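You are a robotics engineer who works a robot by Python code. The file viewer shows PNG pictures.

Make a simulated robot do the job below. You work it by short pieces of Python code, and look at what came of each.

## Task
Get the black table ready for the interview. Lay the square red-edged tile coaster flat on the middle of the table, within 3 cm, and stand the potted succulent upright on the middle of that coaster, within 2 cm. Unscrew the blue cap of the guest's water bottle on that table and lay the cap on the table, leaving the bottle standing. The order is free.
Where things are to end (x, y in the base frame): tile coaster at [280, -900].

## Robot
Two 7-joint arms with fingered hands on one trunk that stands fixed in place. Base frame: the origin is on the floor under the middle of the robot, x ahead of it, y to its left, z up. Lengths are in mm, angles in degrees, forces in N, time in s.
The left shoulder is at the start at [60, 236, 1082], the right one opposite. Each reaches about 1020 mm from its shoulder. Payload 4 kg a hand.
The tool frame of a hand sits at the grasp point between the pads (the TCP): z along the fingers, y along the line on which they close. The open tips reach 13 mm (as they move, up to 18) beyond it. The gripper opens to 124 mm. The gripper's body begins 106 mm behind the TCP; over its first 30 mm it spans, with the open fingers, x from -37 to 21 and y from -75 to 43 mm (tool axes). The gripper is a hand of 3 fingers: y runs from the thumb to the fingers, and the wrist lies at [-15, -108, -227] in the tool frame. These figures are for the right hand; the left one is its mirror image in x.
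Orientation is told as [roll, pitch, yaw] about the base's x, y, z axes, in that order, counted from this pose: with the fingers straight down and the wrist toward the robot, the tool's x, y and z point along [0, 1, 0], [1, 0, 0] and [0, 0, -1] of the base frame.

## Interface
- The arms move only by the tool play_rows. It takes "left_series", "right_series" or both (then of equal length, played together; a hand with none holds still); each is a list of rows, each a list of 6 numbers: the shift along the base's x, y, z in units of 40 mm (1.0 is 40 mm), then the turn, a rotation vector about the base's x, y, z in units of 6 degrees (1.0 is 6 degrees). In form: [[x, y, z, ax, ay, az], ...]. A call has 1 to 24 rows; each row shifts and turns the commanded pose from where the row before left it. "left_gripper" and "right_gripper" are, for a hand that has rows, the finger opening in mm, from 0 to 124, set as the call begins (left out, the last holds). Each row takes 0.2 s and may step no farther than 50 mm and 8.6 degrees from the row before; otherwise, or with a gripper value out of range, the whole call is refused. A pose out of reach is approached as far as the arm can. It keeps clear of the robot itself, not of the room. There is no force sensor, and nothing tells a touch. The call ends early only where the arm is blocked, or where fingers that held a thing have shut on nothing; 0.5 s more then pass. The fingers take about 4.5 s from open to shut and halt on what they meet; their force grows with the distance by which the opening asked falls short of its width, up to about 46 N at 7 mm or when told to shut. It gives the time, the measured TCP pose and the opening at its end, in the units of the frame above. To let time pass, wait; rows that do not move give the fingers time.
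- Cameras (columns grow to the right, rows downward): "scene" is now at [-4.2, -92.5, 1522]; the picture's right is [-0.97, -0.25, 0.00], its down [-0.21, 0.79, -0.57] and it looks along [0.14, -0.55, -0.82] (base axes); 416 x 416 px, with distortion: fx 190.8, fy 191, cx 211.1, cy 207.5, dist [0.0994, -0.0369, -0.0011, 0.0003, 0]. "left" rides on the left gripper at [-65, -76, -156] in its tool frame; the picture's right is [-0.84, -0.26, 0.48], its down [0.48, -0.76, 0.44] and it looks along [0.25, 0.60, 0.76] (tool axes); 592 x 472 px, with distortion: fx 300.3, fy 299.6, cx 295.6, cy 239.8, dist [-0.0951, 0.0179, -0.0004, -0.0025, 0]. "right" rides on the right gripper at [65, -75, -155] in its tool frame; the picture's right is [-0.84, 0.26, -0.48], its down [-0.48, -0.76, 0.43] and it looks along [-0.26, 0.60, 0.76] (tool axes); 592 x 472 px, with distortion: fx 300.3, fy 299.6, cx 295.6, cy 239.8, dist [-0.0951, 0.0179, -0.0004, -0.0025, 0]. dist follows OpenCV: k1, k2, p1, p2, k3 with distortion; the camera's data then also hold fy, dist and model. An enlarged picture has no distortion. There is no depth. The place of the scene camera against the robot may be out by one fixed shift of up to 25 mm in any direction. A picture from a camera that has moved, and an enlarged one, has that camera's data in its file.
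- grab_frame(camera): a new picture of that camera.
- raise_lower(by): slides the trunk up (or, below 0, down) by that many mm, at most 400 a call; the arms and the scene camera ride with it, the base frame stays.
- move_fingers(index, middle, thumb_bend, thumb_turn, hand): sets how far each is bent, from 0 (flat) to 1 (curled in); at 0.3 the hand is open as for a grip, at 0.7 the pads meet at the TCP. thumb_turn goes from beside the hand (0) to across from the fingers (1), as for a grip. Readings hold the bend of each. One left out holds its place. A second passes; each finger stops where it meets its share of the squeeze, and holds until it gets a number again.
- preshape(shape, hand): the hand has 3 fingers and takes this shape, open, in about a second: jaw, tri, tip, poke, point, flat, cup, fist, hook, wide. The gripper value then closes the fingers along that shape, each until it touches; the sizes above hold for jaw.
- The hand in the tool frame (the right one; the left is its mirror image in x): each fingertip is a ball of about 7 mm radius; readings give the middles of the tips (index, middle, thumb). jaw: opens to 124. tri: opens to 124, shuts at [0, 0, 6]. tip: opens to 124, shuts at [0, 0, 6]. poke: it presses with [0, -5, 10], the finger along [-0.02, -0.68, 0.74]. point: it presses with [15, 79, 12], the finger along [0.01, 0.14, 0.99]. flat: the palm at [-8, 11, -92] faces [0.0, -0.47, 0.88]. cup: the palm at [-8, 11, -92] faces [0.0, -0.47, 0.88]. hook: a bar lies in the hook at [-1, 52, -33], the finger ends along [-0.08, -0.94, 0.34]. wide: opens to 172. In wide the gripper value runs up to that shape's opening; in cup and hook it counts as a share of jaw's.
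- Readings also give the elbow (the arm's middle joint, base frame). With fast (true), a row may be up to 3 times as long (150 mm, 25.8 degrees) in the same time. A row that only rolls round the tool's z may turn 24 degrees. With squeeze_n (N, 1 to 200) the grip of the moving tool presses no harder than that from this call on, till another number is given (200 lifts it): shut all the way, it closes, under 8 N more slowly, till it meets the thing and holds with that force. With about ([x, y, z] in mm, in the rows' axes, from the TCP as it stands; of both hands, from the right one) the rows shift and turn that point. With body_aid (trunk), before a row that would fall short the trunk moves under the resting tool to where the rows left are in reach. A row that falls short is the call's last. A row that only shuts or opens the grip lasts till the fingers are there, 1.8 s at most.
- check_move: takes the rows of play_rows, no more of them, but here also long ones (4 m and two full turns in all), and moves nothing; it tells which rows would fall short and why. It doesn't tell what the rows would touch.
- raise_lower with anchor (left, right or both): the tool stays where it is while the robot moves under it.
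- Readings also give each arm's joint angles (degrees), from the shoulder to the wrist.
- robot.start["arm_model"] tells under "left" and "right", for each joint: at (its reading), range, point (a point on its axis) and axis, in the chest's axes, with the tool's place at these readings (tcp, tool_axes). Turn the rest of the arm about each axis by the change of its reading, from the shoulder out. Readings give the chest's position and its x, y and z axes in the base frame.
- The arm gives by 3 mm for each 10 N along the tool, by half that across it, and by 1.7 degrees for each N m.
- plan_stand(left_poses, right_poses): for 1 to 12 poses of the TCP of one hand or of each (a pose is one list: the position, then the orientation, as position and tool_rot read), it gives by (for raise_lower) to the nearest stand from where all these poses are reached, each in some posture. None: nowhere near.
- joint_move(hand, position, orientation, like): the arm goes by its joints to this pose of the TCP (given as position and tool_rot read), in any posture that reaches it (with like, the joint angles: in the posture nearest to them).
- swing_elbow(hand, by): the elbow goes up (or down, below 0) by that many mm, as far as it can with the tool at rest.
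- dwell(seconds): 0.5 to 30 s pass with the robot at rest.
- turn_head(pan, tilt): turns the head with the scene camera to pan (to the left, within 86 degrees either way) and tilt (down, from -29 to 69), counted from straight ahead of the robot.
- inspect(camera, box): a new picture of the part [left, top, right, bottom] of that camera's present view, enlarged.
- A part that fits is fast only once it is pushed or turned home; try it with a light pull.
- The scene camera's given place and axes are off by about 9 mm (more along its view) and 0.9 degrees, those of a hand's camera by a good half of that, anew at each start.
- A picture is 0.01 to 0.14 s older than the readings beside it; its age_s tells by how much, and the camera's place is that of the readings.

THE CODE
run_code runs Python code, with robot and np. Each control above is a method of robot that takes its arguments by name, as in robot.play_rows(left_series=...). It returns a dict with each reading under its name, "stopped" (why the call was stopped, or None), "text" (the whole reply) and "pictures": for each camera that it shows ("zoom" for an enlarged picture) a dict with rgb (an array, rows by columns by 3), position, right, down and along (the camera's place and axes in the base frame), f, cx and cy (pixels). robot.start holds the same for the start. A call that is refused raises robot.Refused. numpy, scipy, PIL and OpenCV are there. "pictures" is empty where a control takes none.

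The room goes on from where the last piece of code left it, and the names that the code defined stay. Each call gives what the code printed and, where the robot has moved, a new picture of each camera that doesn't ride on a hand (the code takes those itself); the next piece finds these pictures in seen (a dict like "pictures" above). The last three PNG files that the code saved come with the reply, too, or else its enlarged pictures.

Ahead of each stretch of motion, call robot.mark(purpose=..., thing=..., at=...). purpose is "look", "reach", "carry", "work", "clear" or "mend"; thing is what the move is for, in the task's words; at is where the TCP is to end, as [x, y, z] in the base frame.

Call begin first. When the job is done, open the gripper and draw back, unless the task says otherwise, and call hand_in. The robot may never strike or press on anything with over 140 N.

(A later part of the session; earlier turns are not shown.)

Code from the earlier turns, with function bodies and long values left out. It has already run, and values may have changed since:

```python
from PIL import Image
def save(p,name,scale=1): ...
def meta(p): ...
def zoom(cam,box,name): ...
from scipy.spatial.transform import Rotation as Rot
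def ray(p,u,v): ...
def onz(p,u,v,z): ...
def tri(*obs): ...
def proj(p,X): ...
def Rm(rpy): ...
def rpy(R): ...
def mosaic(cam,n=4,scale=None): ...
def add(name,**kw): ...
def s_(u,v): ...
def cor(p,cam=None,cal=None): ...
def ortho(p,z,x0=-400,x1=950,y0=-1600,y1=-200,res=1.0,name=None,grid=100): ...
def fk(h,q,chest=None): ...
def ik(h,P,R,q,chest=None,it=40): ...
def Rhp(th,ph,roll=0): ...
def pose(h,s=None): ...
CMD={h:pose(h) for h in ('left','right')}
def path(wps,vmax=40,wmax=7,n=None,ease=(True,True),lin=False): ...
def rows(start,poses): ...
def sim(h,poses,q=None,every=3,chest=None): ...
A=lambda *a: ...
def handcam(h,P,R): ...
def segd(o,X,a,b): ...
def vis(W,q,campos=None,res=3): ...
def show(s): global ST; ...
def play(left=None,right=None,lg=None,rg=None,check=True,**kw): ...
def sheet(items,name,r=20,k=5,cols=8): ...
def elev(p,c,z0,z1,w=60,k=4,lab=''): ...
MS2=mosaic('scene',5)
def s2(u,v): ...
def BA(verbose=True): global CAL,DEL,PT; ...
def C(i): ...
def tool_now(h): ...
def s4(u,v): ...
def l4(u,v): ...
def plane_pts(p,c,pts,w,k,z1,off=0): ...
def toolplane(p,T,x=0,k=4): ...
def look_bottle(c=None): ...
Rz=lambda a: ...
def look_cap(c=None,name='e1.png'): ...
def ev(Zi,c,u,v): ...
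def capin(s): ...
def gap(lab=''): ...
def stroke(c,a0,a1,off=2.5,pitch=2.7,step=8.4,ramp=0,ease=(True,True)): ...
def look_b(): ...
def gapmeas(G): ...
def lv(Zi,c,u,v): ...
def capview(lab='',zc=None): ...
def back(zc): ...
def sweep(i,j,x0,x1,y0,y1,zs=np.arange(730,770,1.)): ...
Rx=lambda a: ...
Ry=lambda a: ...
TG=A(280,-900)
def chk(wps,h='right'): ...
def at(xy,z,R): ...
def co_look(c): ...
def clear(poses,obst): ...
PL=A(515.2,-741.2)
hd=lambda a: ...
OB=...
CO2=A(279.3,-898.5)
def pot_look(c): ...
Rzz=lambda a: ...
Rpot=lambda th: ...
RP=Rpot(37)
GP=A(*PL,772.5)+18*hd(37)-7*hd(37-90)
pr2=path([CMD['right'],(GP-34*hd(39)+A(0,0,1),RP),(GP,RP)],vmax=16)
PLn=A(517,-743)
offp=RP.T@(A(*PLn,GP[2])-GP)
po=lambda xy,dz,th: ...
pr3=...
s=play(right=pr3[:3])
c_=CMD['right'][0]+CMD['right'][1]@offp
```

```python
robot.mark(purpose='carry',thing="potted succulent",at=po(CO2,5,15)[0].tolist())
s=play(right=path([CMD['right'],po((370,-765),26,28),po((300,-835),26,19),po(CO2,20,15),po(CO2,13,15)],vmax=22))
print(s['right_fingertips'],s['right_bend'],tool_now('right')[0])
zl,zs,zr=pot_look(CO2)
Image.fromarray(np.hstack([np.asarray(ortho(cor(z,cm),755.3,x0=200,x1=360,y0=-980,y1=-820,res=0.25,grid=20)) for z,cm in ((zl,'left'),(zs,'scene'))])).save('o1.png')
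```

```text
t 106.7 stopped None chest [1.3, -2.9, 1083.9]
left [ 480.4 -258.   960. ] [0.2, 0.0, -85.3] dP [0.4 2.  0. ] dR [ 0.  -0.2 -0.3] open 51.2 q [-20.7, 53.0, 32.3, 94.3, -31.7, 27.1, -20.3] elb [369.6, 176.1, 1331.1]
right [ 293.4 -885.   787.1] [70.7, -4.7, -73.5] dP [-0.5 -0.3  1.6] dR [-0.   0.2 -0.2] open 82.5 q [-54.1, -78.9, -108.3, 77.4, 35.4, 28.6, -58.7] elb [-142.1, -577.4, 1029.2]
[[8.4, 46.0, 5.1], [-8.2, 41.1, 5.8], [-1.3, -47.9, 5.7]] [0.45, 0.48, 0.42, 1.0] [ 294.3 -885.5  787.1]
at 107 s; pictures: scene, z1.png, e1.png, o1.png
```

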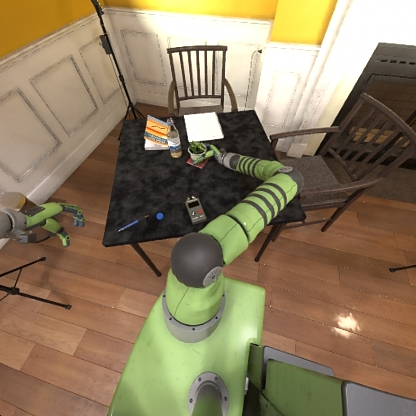

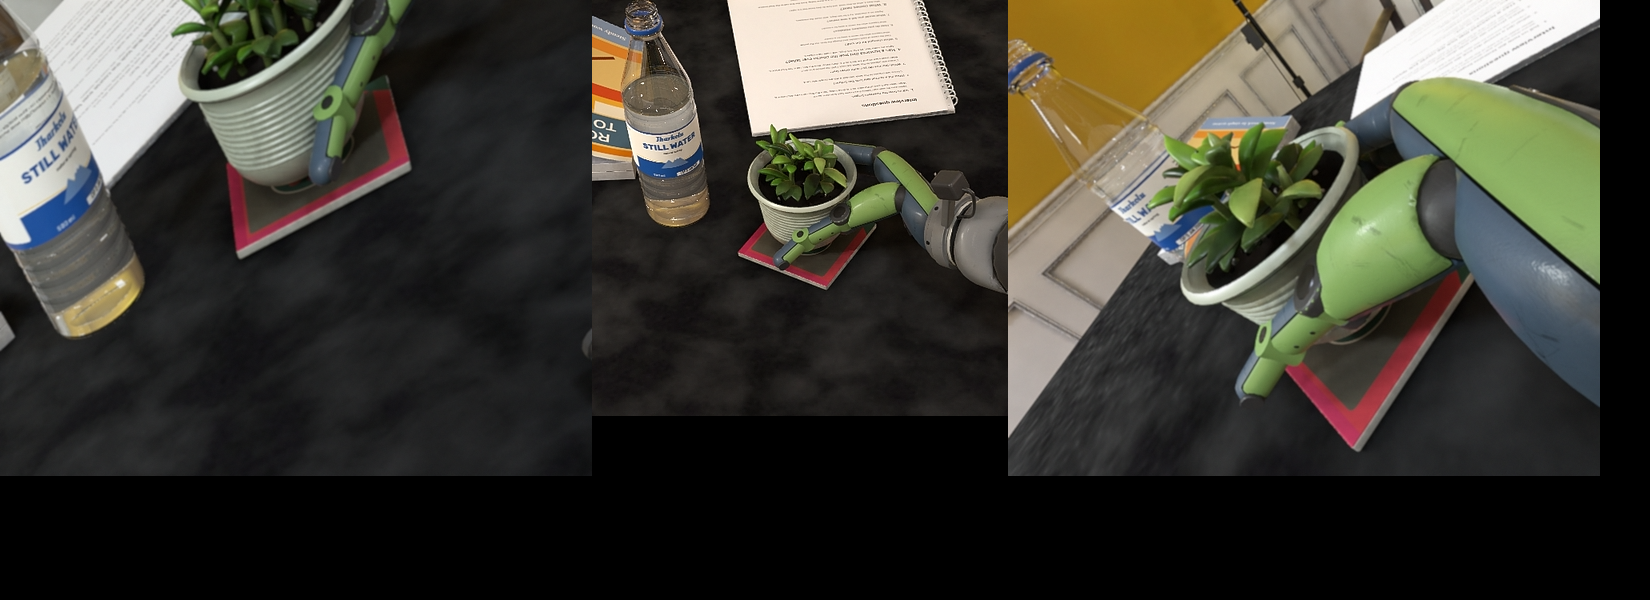

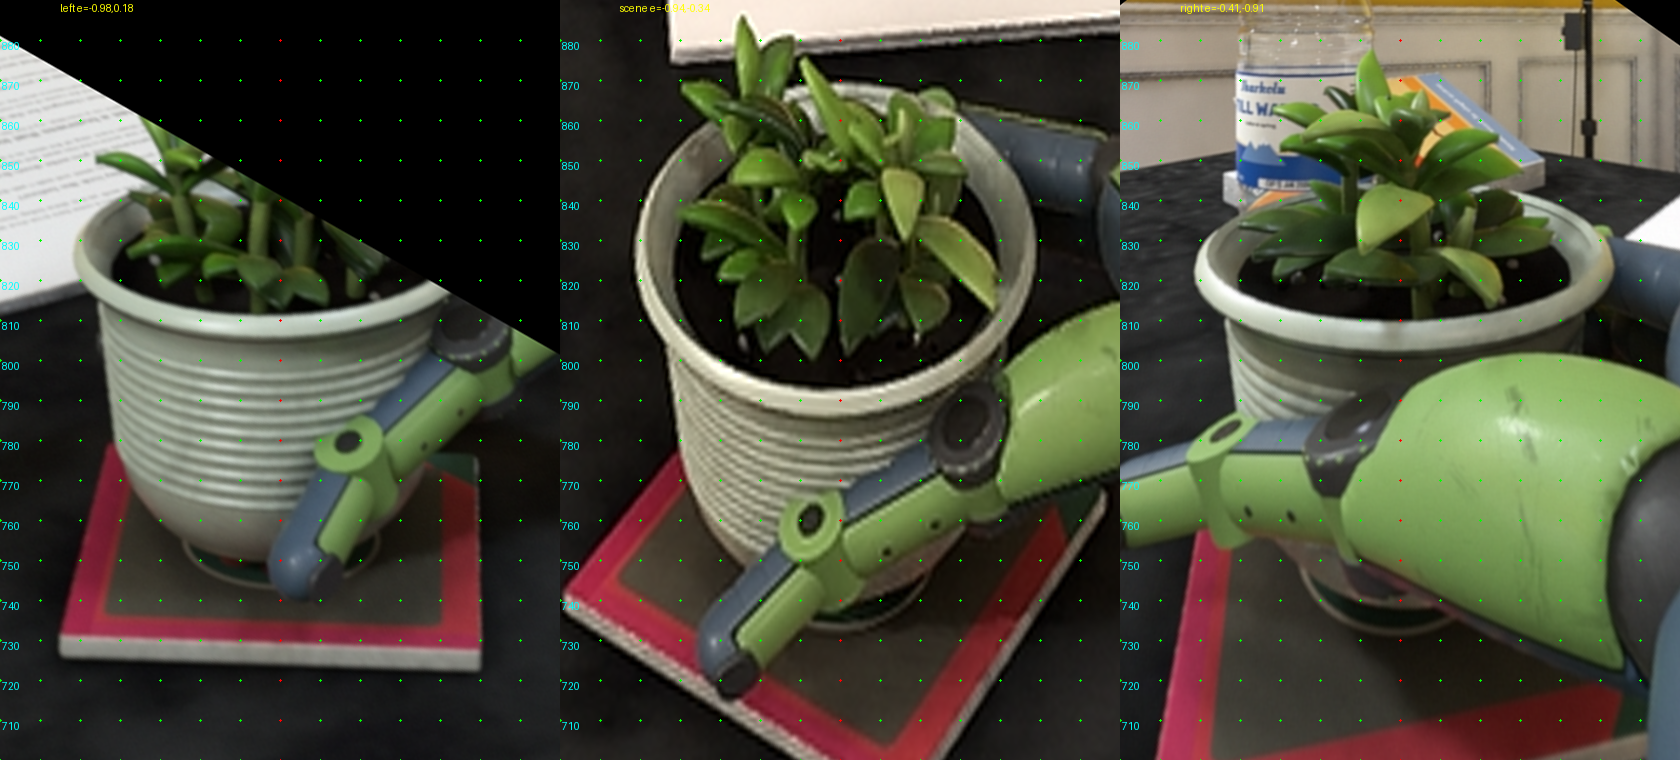

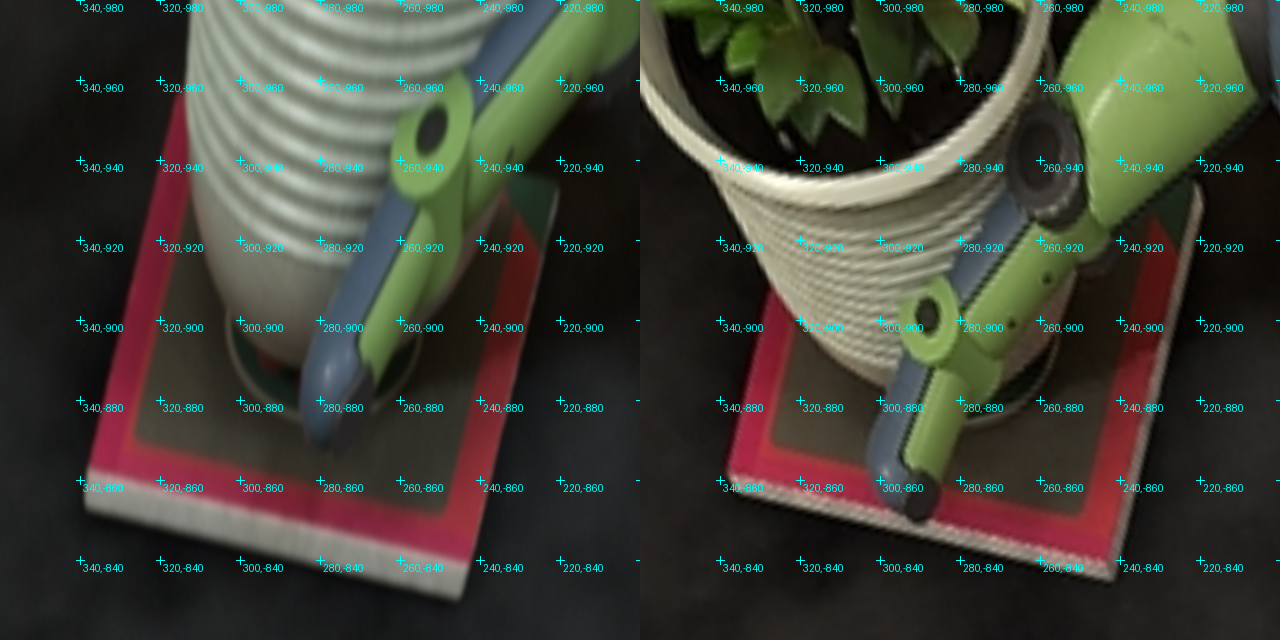

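```python
PF=po(CO2+A(-0.5,0),4.3,15)
robot.mark(purpose='carry',thing="potted succulent",at=PF[0].tolist())
s=play(right=path([CMD['right'],PF],n=4))
print(s['right_fingertips'],s['right_bend'],tool_now('right')[0])
zl,zs,zr=pot_look(CO2)
ex=path([PF,(PF[0]-40*hd(15)+A(0,0,1),PF[1]),(PF[0]-80*hd(10)+A(0,0,8),PF[1]),(A(165,-850,900),Rhp(15,38))],vmax=22)
OB2={'bottle':(A(419,-912),33,968),'potbody':(CO2,43,820),'table':(TG,900,755)}
clear(ex,OB2); print(len(ex),chk(ex)); q=sim('right',ex)
```

```text
t 108.0 stopped None chest [0.4, -2.9, 1082.2]
left [ 480.4 -257.9  960.1] [0.2, 0.0, -85.3] dP [0.4 2.1 0.1] dR [ 0.  -0.2 -0.3] open 51.2 q [-20.7, 53.0, 32.3, 94.2, -31.6, 27.2, -20.3] elb [365.9, 177.0, 1328.3]
right [ 291.7 -885.   779.6] [70.8, -4.8, -73.5] dP [-1.7 -0.3  2.8] dR [-0.1  0.1 -0.1] open 82.5 q [-54.9, -78.2, -110.6, 76.6, 39.2, 30.0, -61.5] elb [-136.8, -579.9, 1032.8]
[[8.4, 46.0, 5.1], [-8.2, 41.1, 5.8], [-0.1, -47.4, 6.4]] [0.45, 0.48, 0.42, 0.99] [ 292.4 -885.7  779.6]
bottle (72.4, 0, 0)
potbody (9.7, 1, 0)
table (8.5, 0, 8)
13 every row is in reach
0 [ 287. -887.  777.] q [ -55.  -79. -111.   75.   39.   31.  -61.] err 0.0 elb [-135. -582. 1026.] wr [  45. -842.  828.]
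3 [ 234. -897.  780.] q [ -53.  -77. -114.   72.   38.   38.  -58.] err 0.0 elb [-149. -575. 1037.] wr [  -8. -853.  831.]
6 [ 187. -891.  811.] q [ -46.  -69. -115.   79.   37.   34.  -56.] err 0.0 elb [-174. -561. 1103.] wr [ -46. -842.  893.]
9 [ 168. -868.  863.] q [ -39.  -57. -113.   90.   38.   28.  -54.] err 0.0 elb [-183. -537. 1187.] wr [ -50. -815.  976.]
12 [ 165. -850.  900.] q [ -35.  -50. -111.   97.   39.   26.  -52.] err 0.0 elb [-178. -518. 1240.] wr [ -44. -795. 1028.]
at 108 s; pictures: scene, z1.png, e1.png
```

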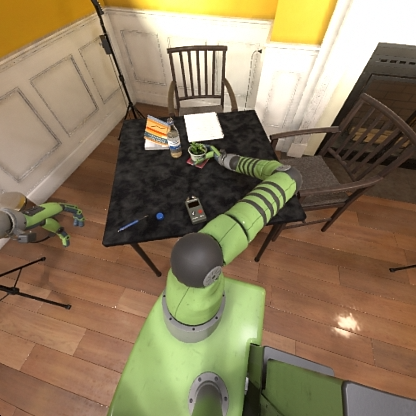

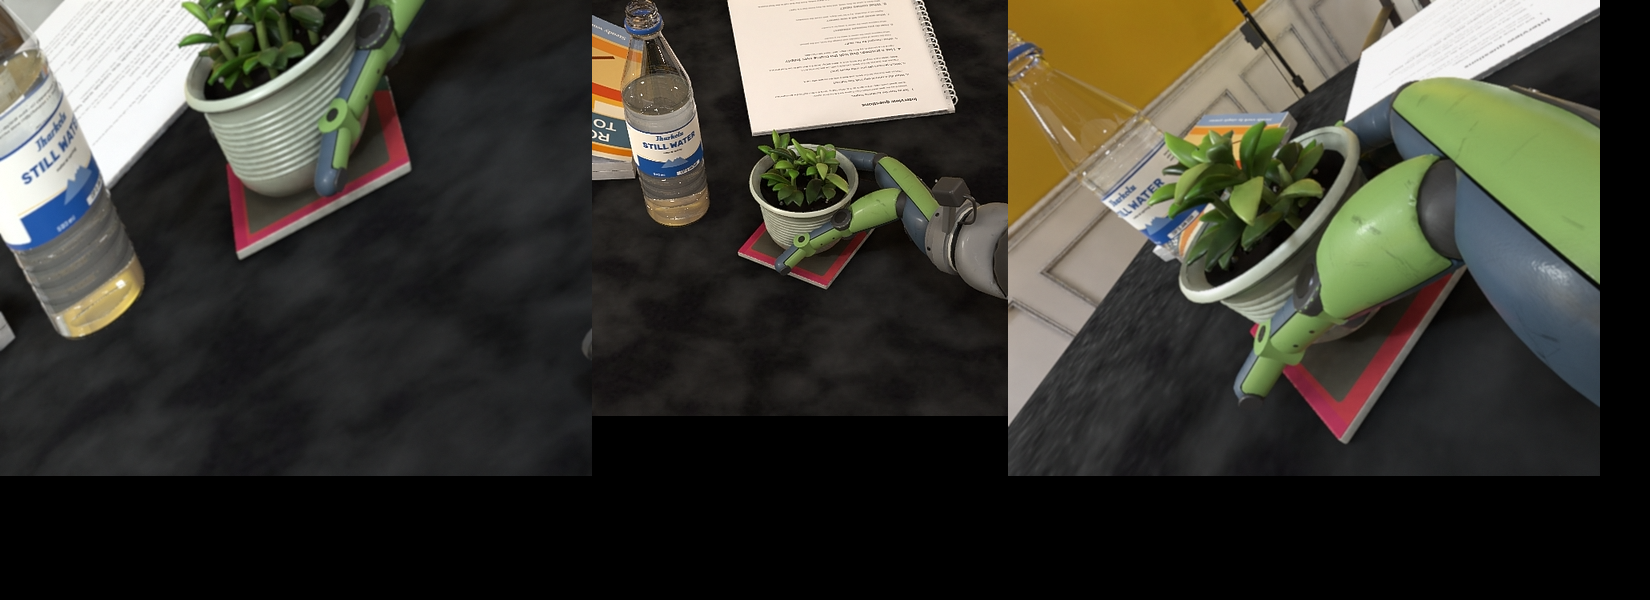

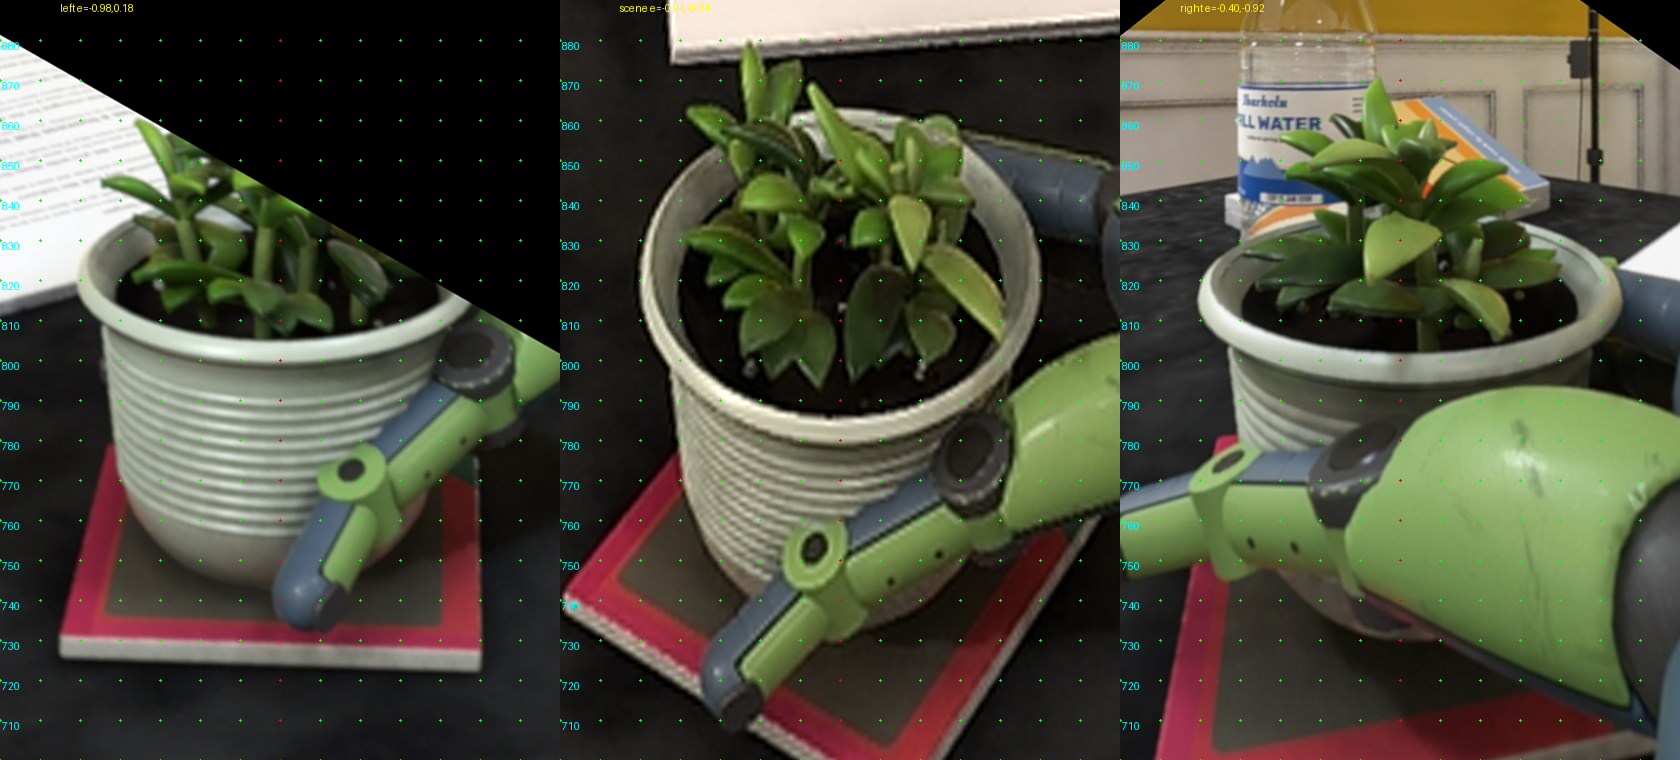

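```python
ex=path([PF,(PF[0]-40*hd(15)+A(0,0,1),PF[1]),(PF[0]-80*hd(10)+A(0,0,8),PF[1]),(A(140,-830,930),Rhp(15,40))],vmax=22)
clear(ex,{'rim':(CO2,51,870)}) 
robot.mark(purpose='clear',thing="potted succulent",at=ex[-1][0].tolist())
s=play(right=[PF]*8+ex,rg=124)
print(s['right_fingertips'])
MS9=mosaic('scene',5); MR9=mosaic('right',3); ML9=mosaic('left',3)
Image.fromarray(MS9['rgb'][400:1300,450:1600]).save('ms9c.png')
Image.fromarray(np.hstack([np.asarray(ortho(cor(m),752,x0=50,x1=750,y0=-1400,y1=-330,res=1.0)) for m in (MS2,MS9)])).save('o1.png')
Image.fromarray(np.hstack([elev(cor(m),(280,-900),700,890,w=75,k=4) for m in (ML9,MS9,MR9)])).save('e1.png')
```

```text
rim (1.7, 1, 0)
t 114.3 stopped None chest [0.2, -2.7, 1082.6]
left [ 480.4 -257.9  960.1] [0.2, 0.0, -85.3] dP [0.4 2.1 0.1] dR [ 0.  -0.2 -0.3] open 51.2 q [-20.7, 53.1, 32.3, 94.1, -31.6, 27.2, -20.3] elb [365.9, 177.0, 1328.3]
right [ 138.2 -831.1  932.7] [49.8, -0.2, -75.0] dP [-1.8 -1.1  2.7] dR [-0.2  0.1 -0. ] open 120.4 q [-27.4, -45.1, -107.6, 100.9, 39.9, 27.6, -51.7] elb [-178.4, -484.4, 1281.5]
[[8.0, 69.4, 5.3], [-9.5, 69.2, 4.3], [-0.1, -69.0, 1.9]]
at 114 s; pictures: scene, ms9c.png, o1.png, e1.png
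```

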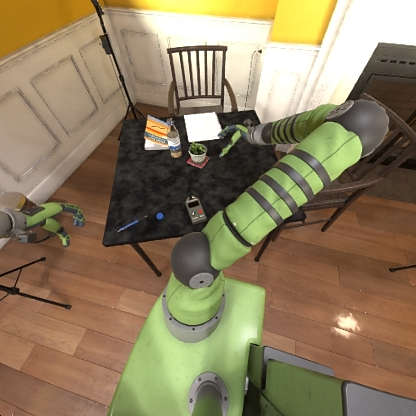

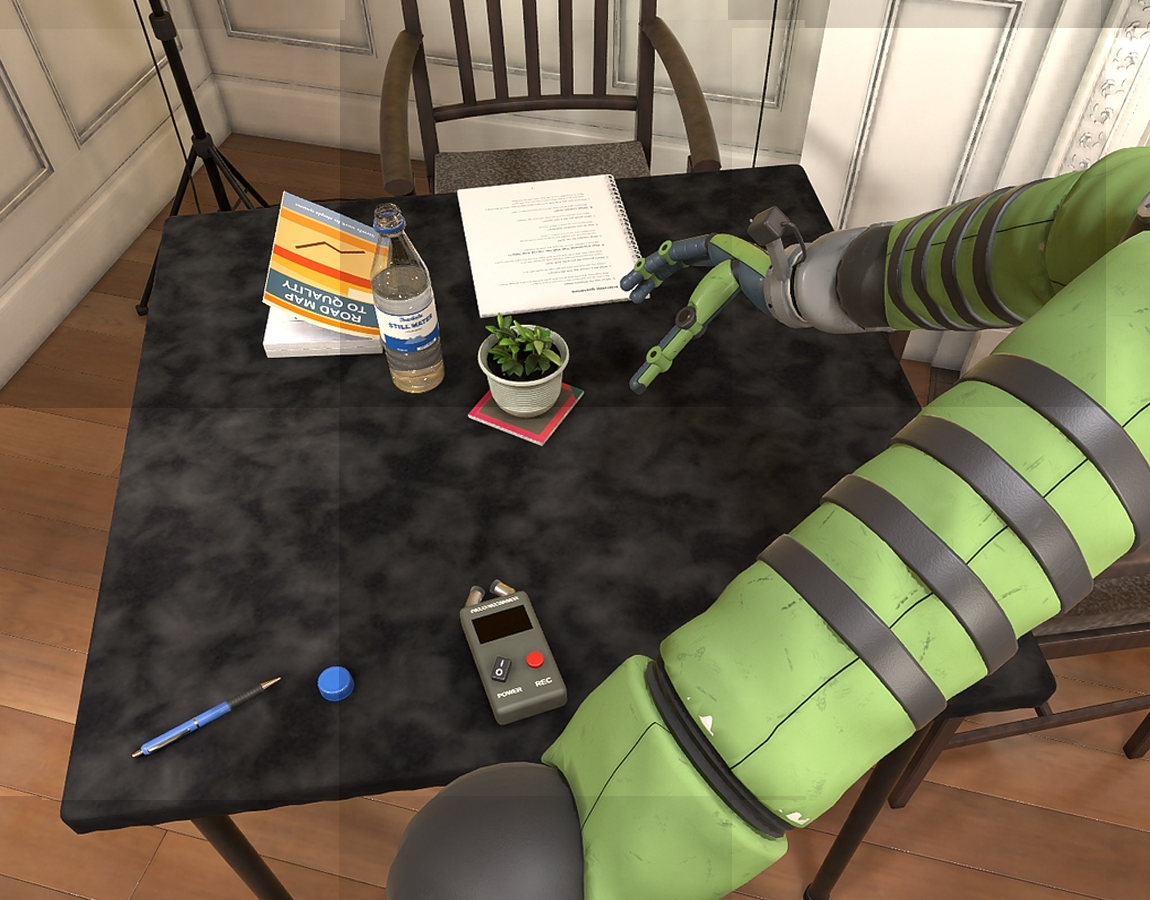

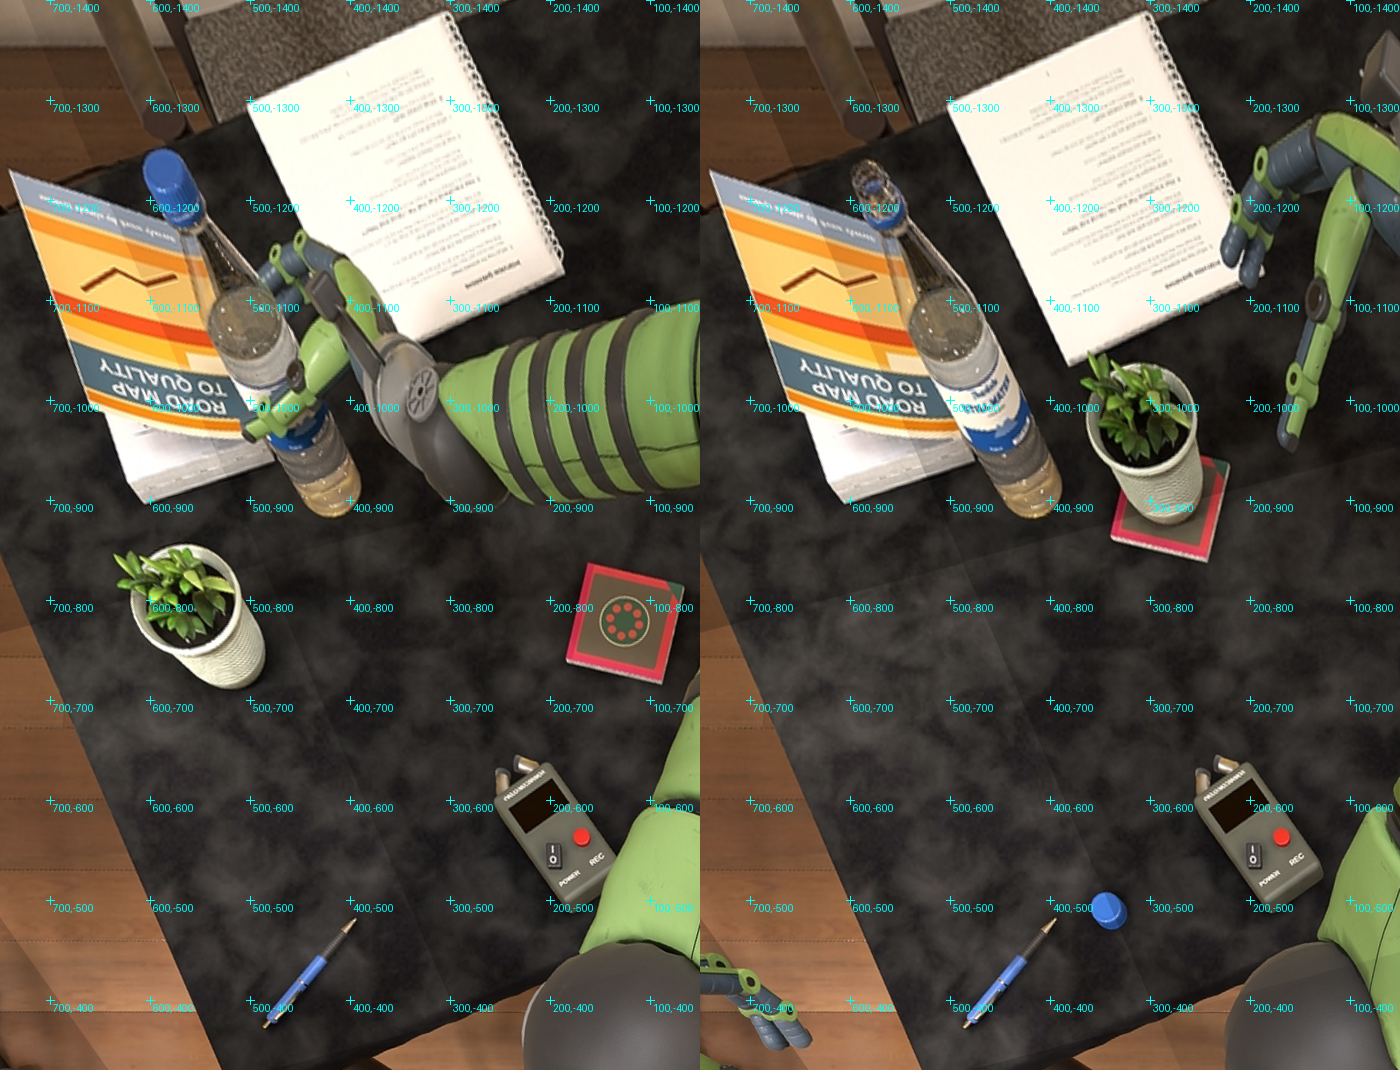

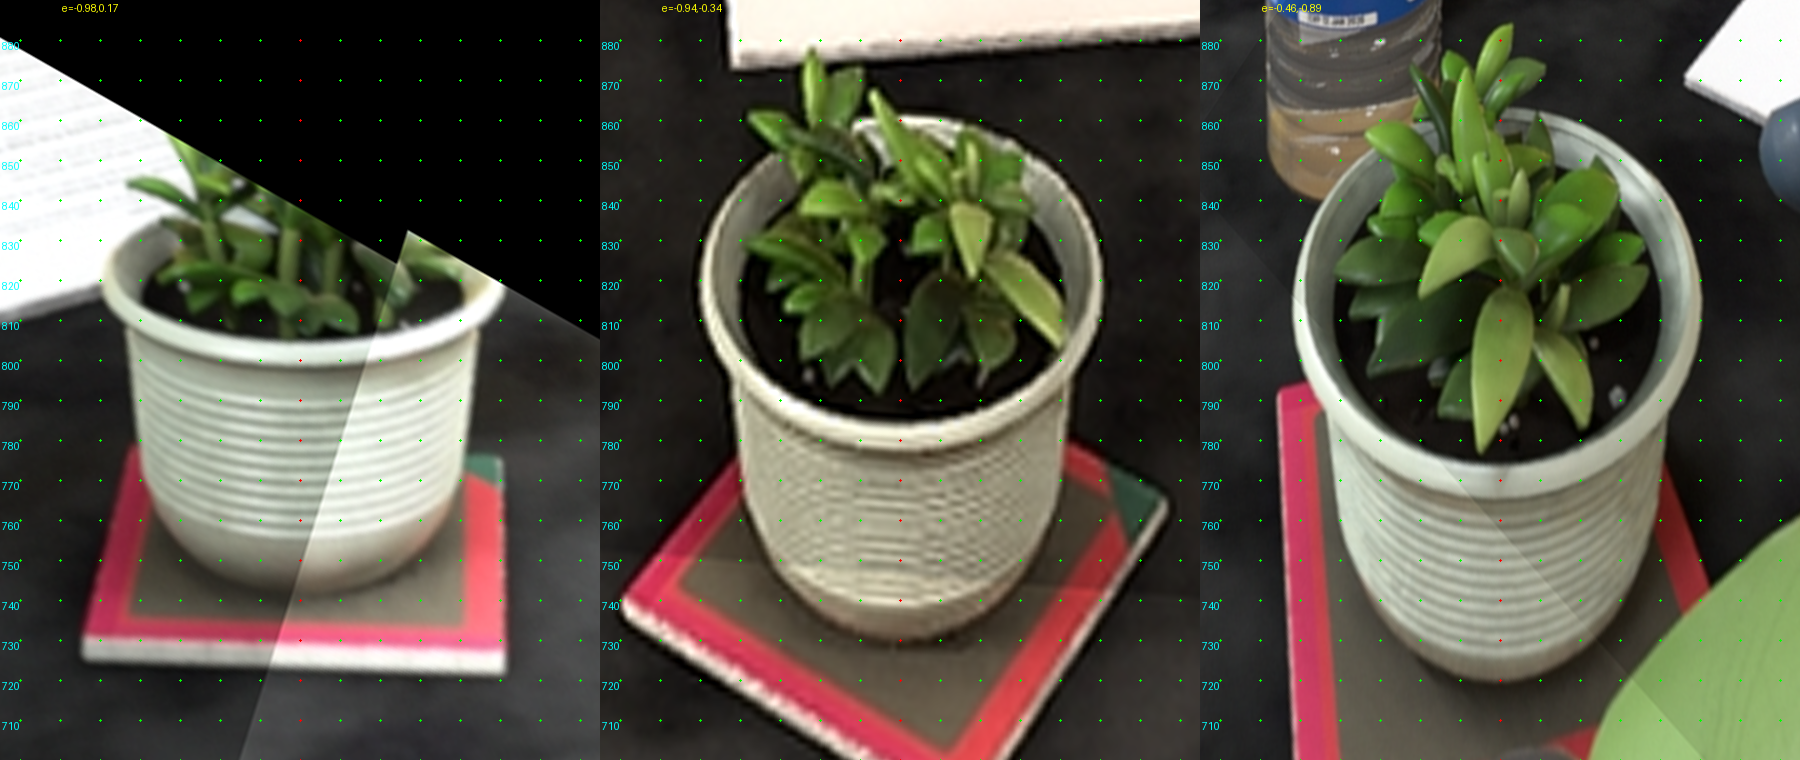

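Request:
hand_in()

```text
Handed in.
```

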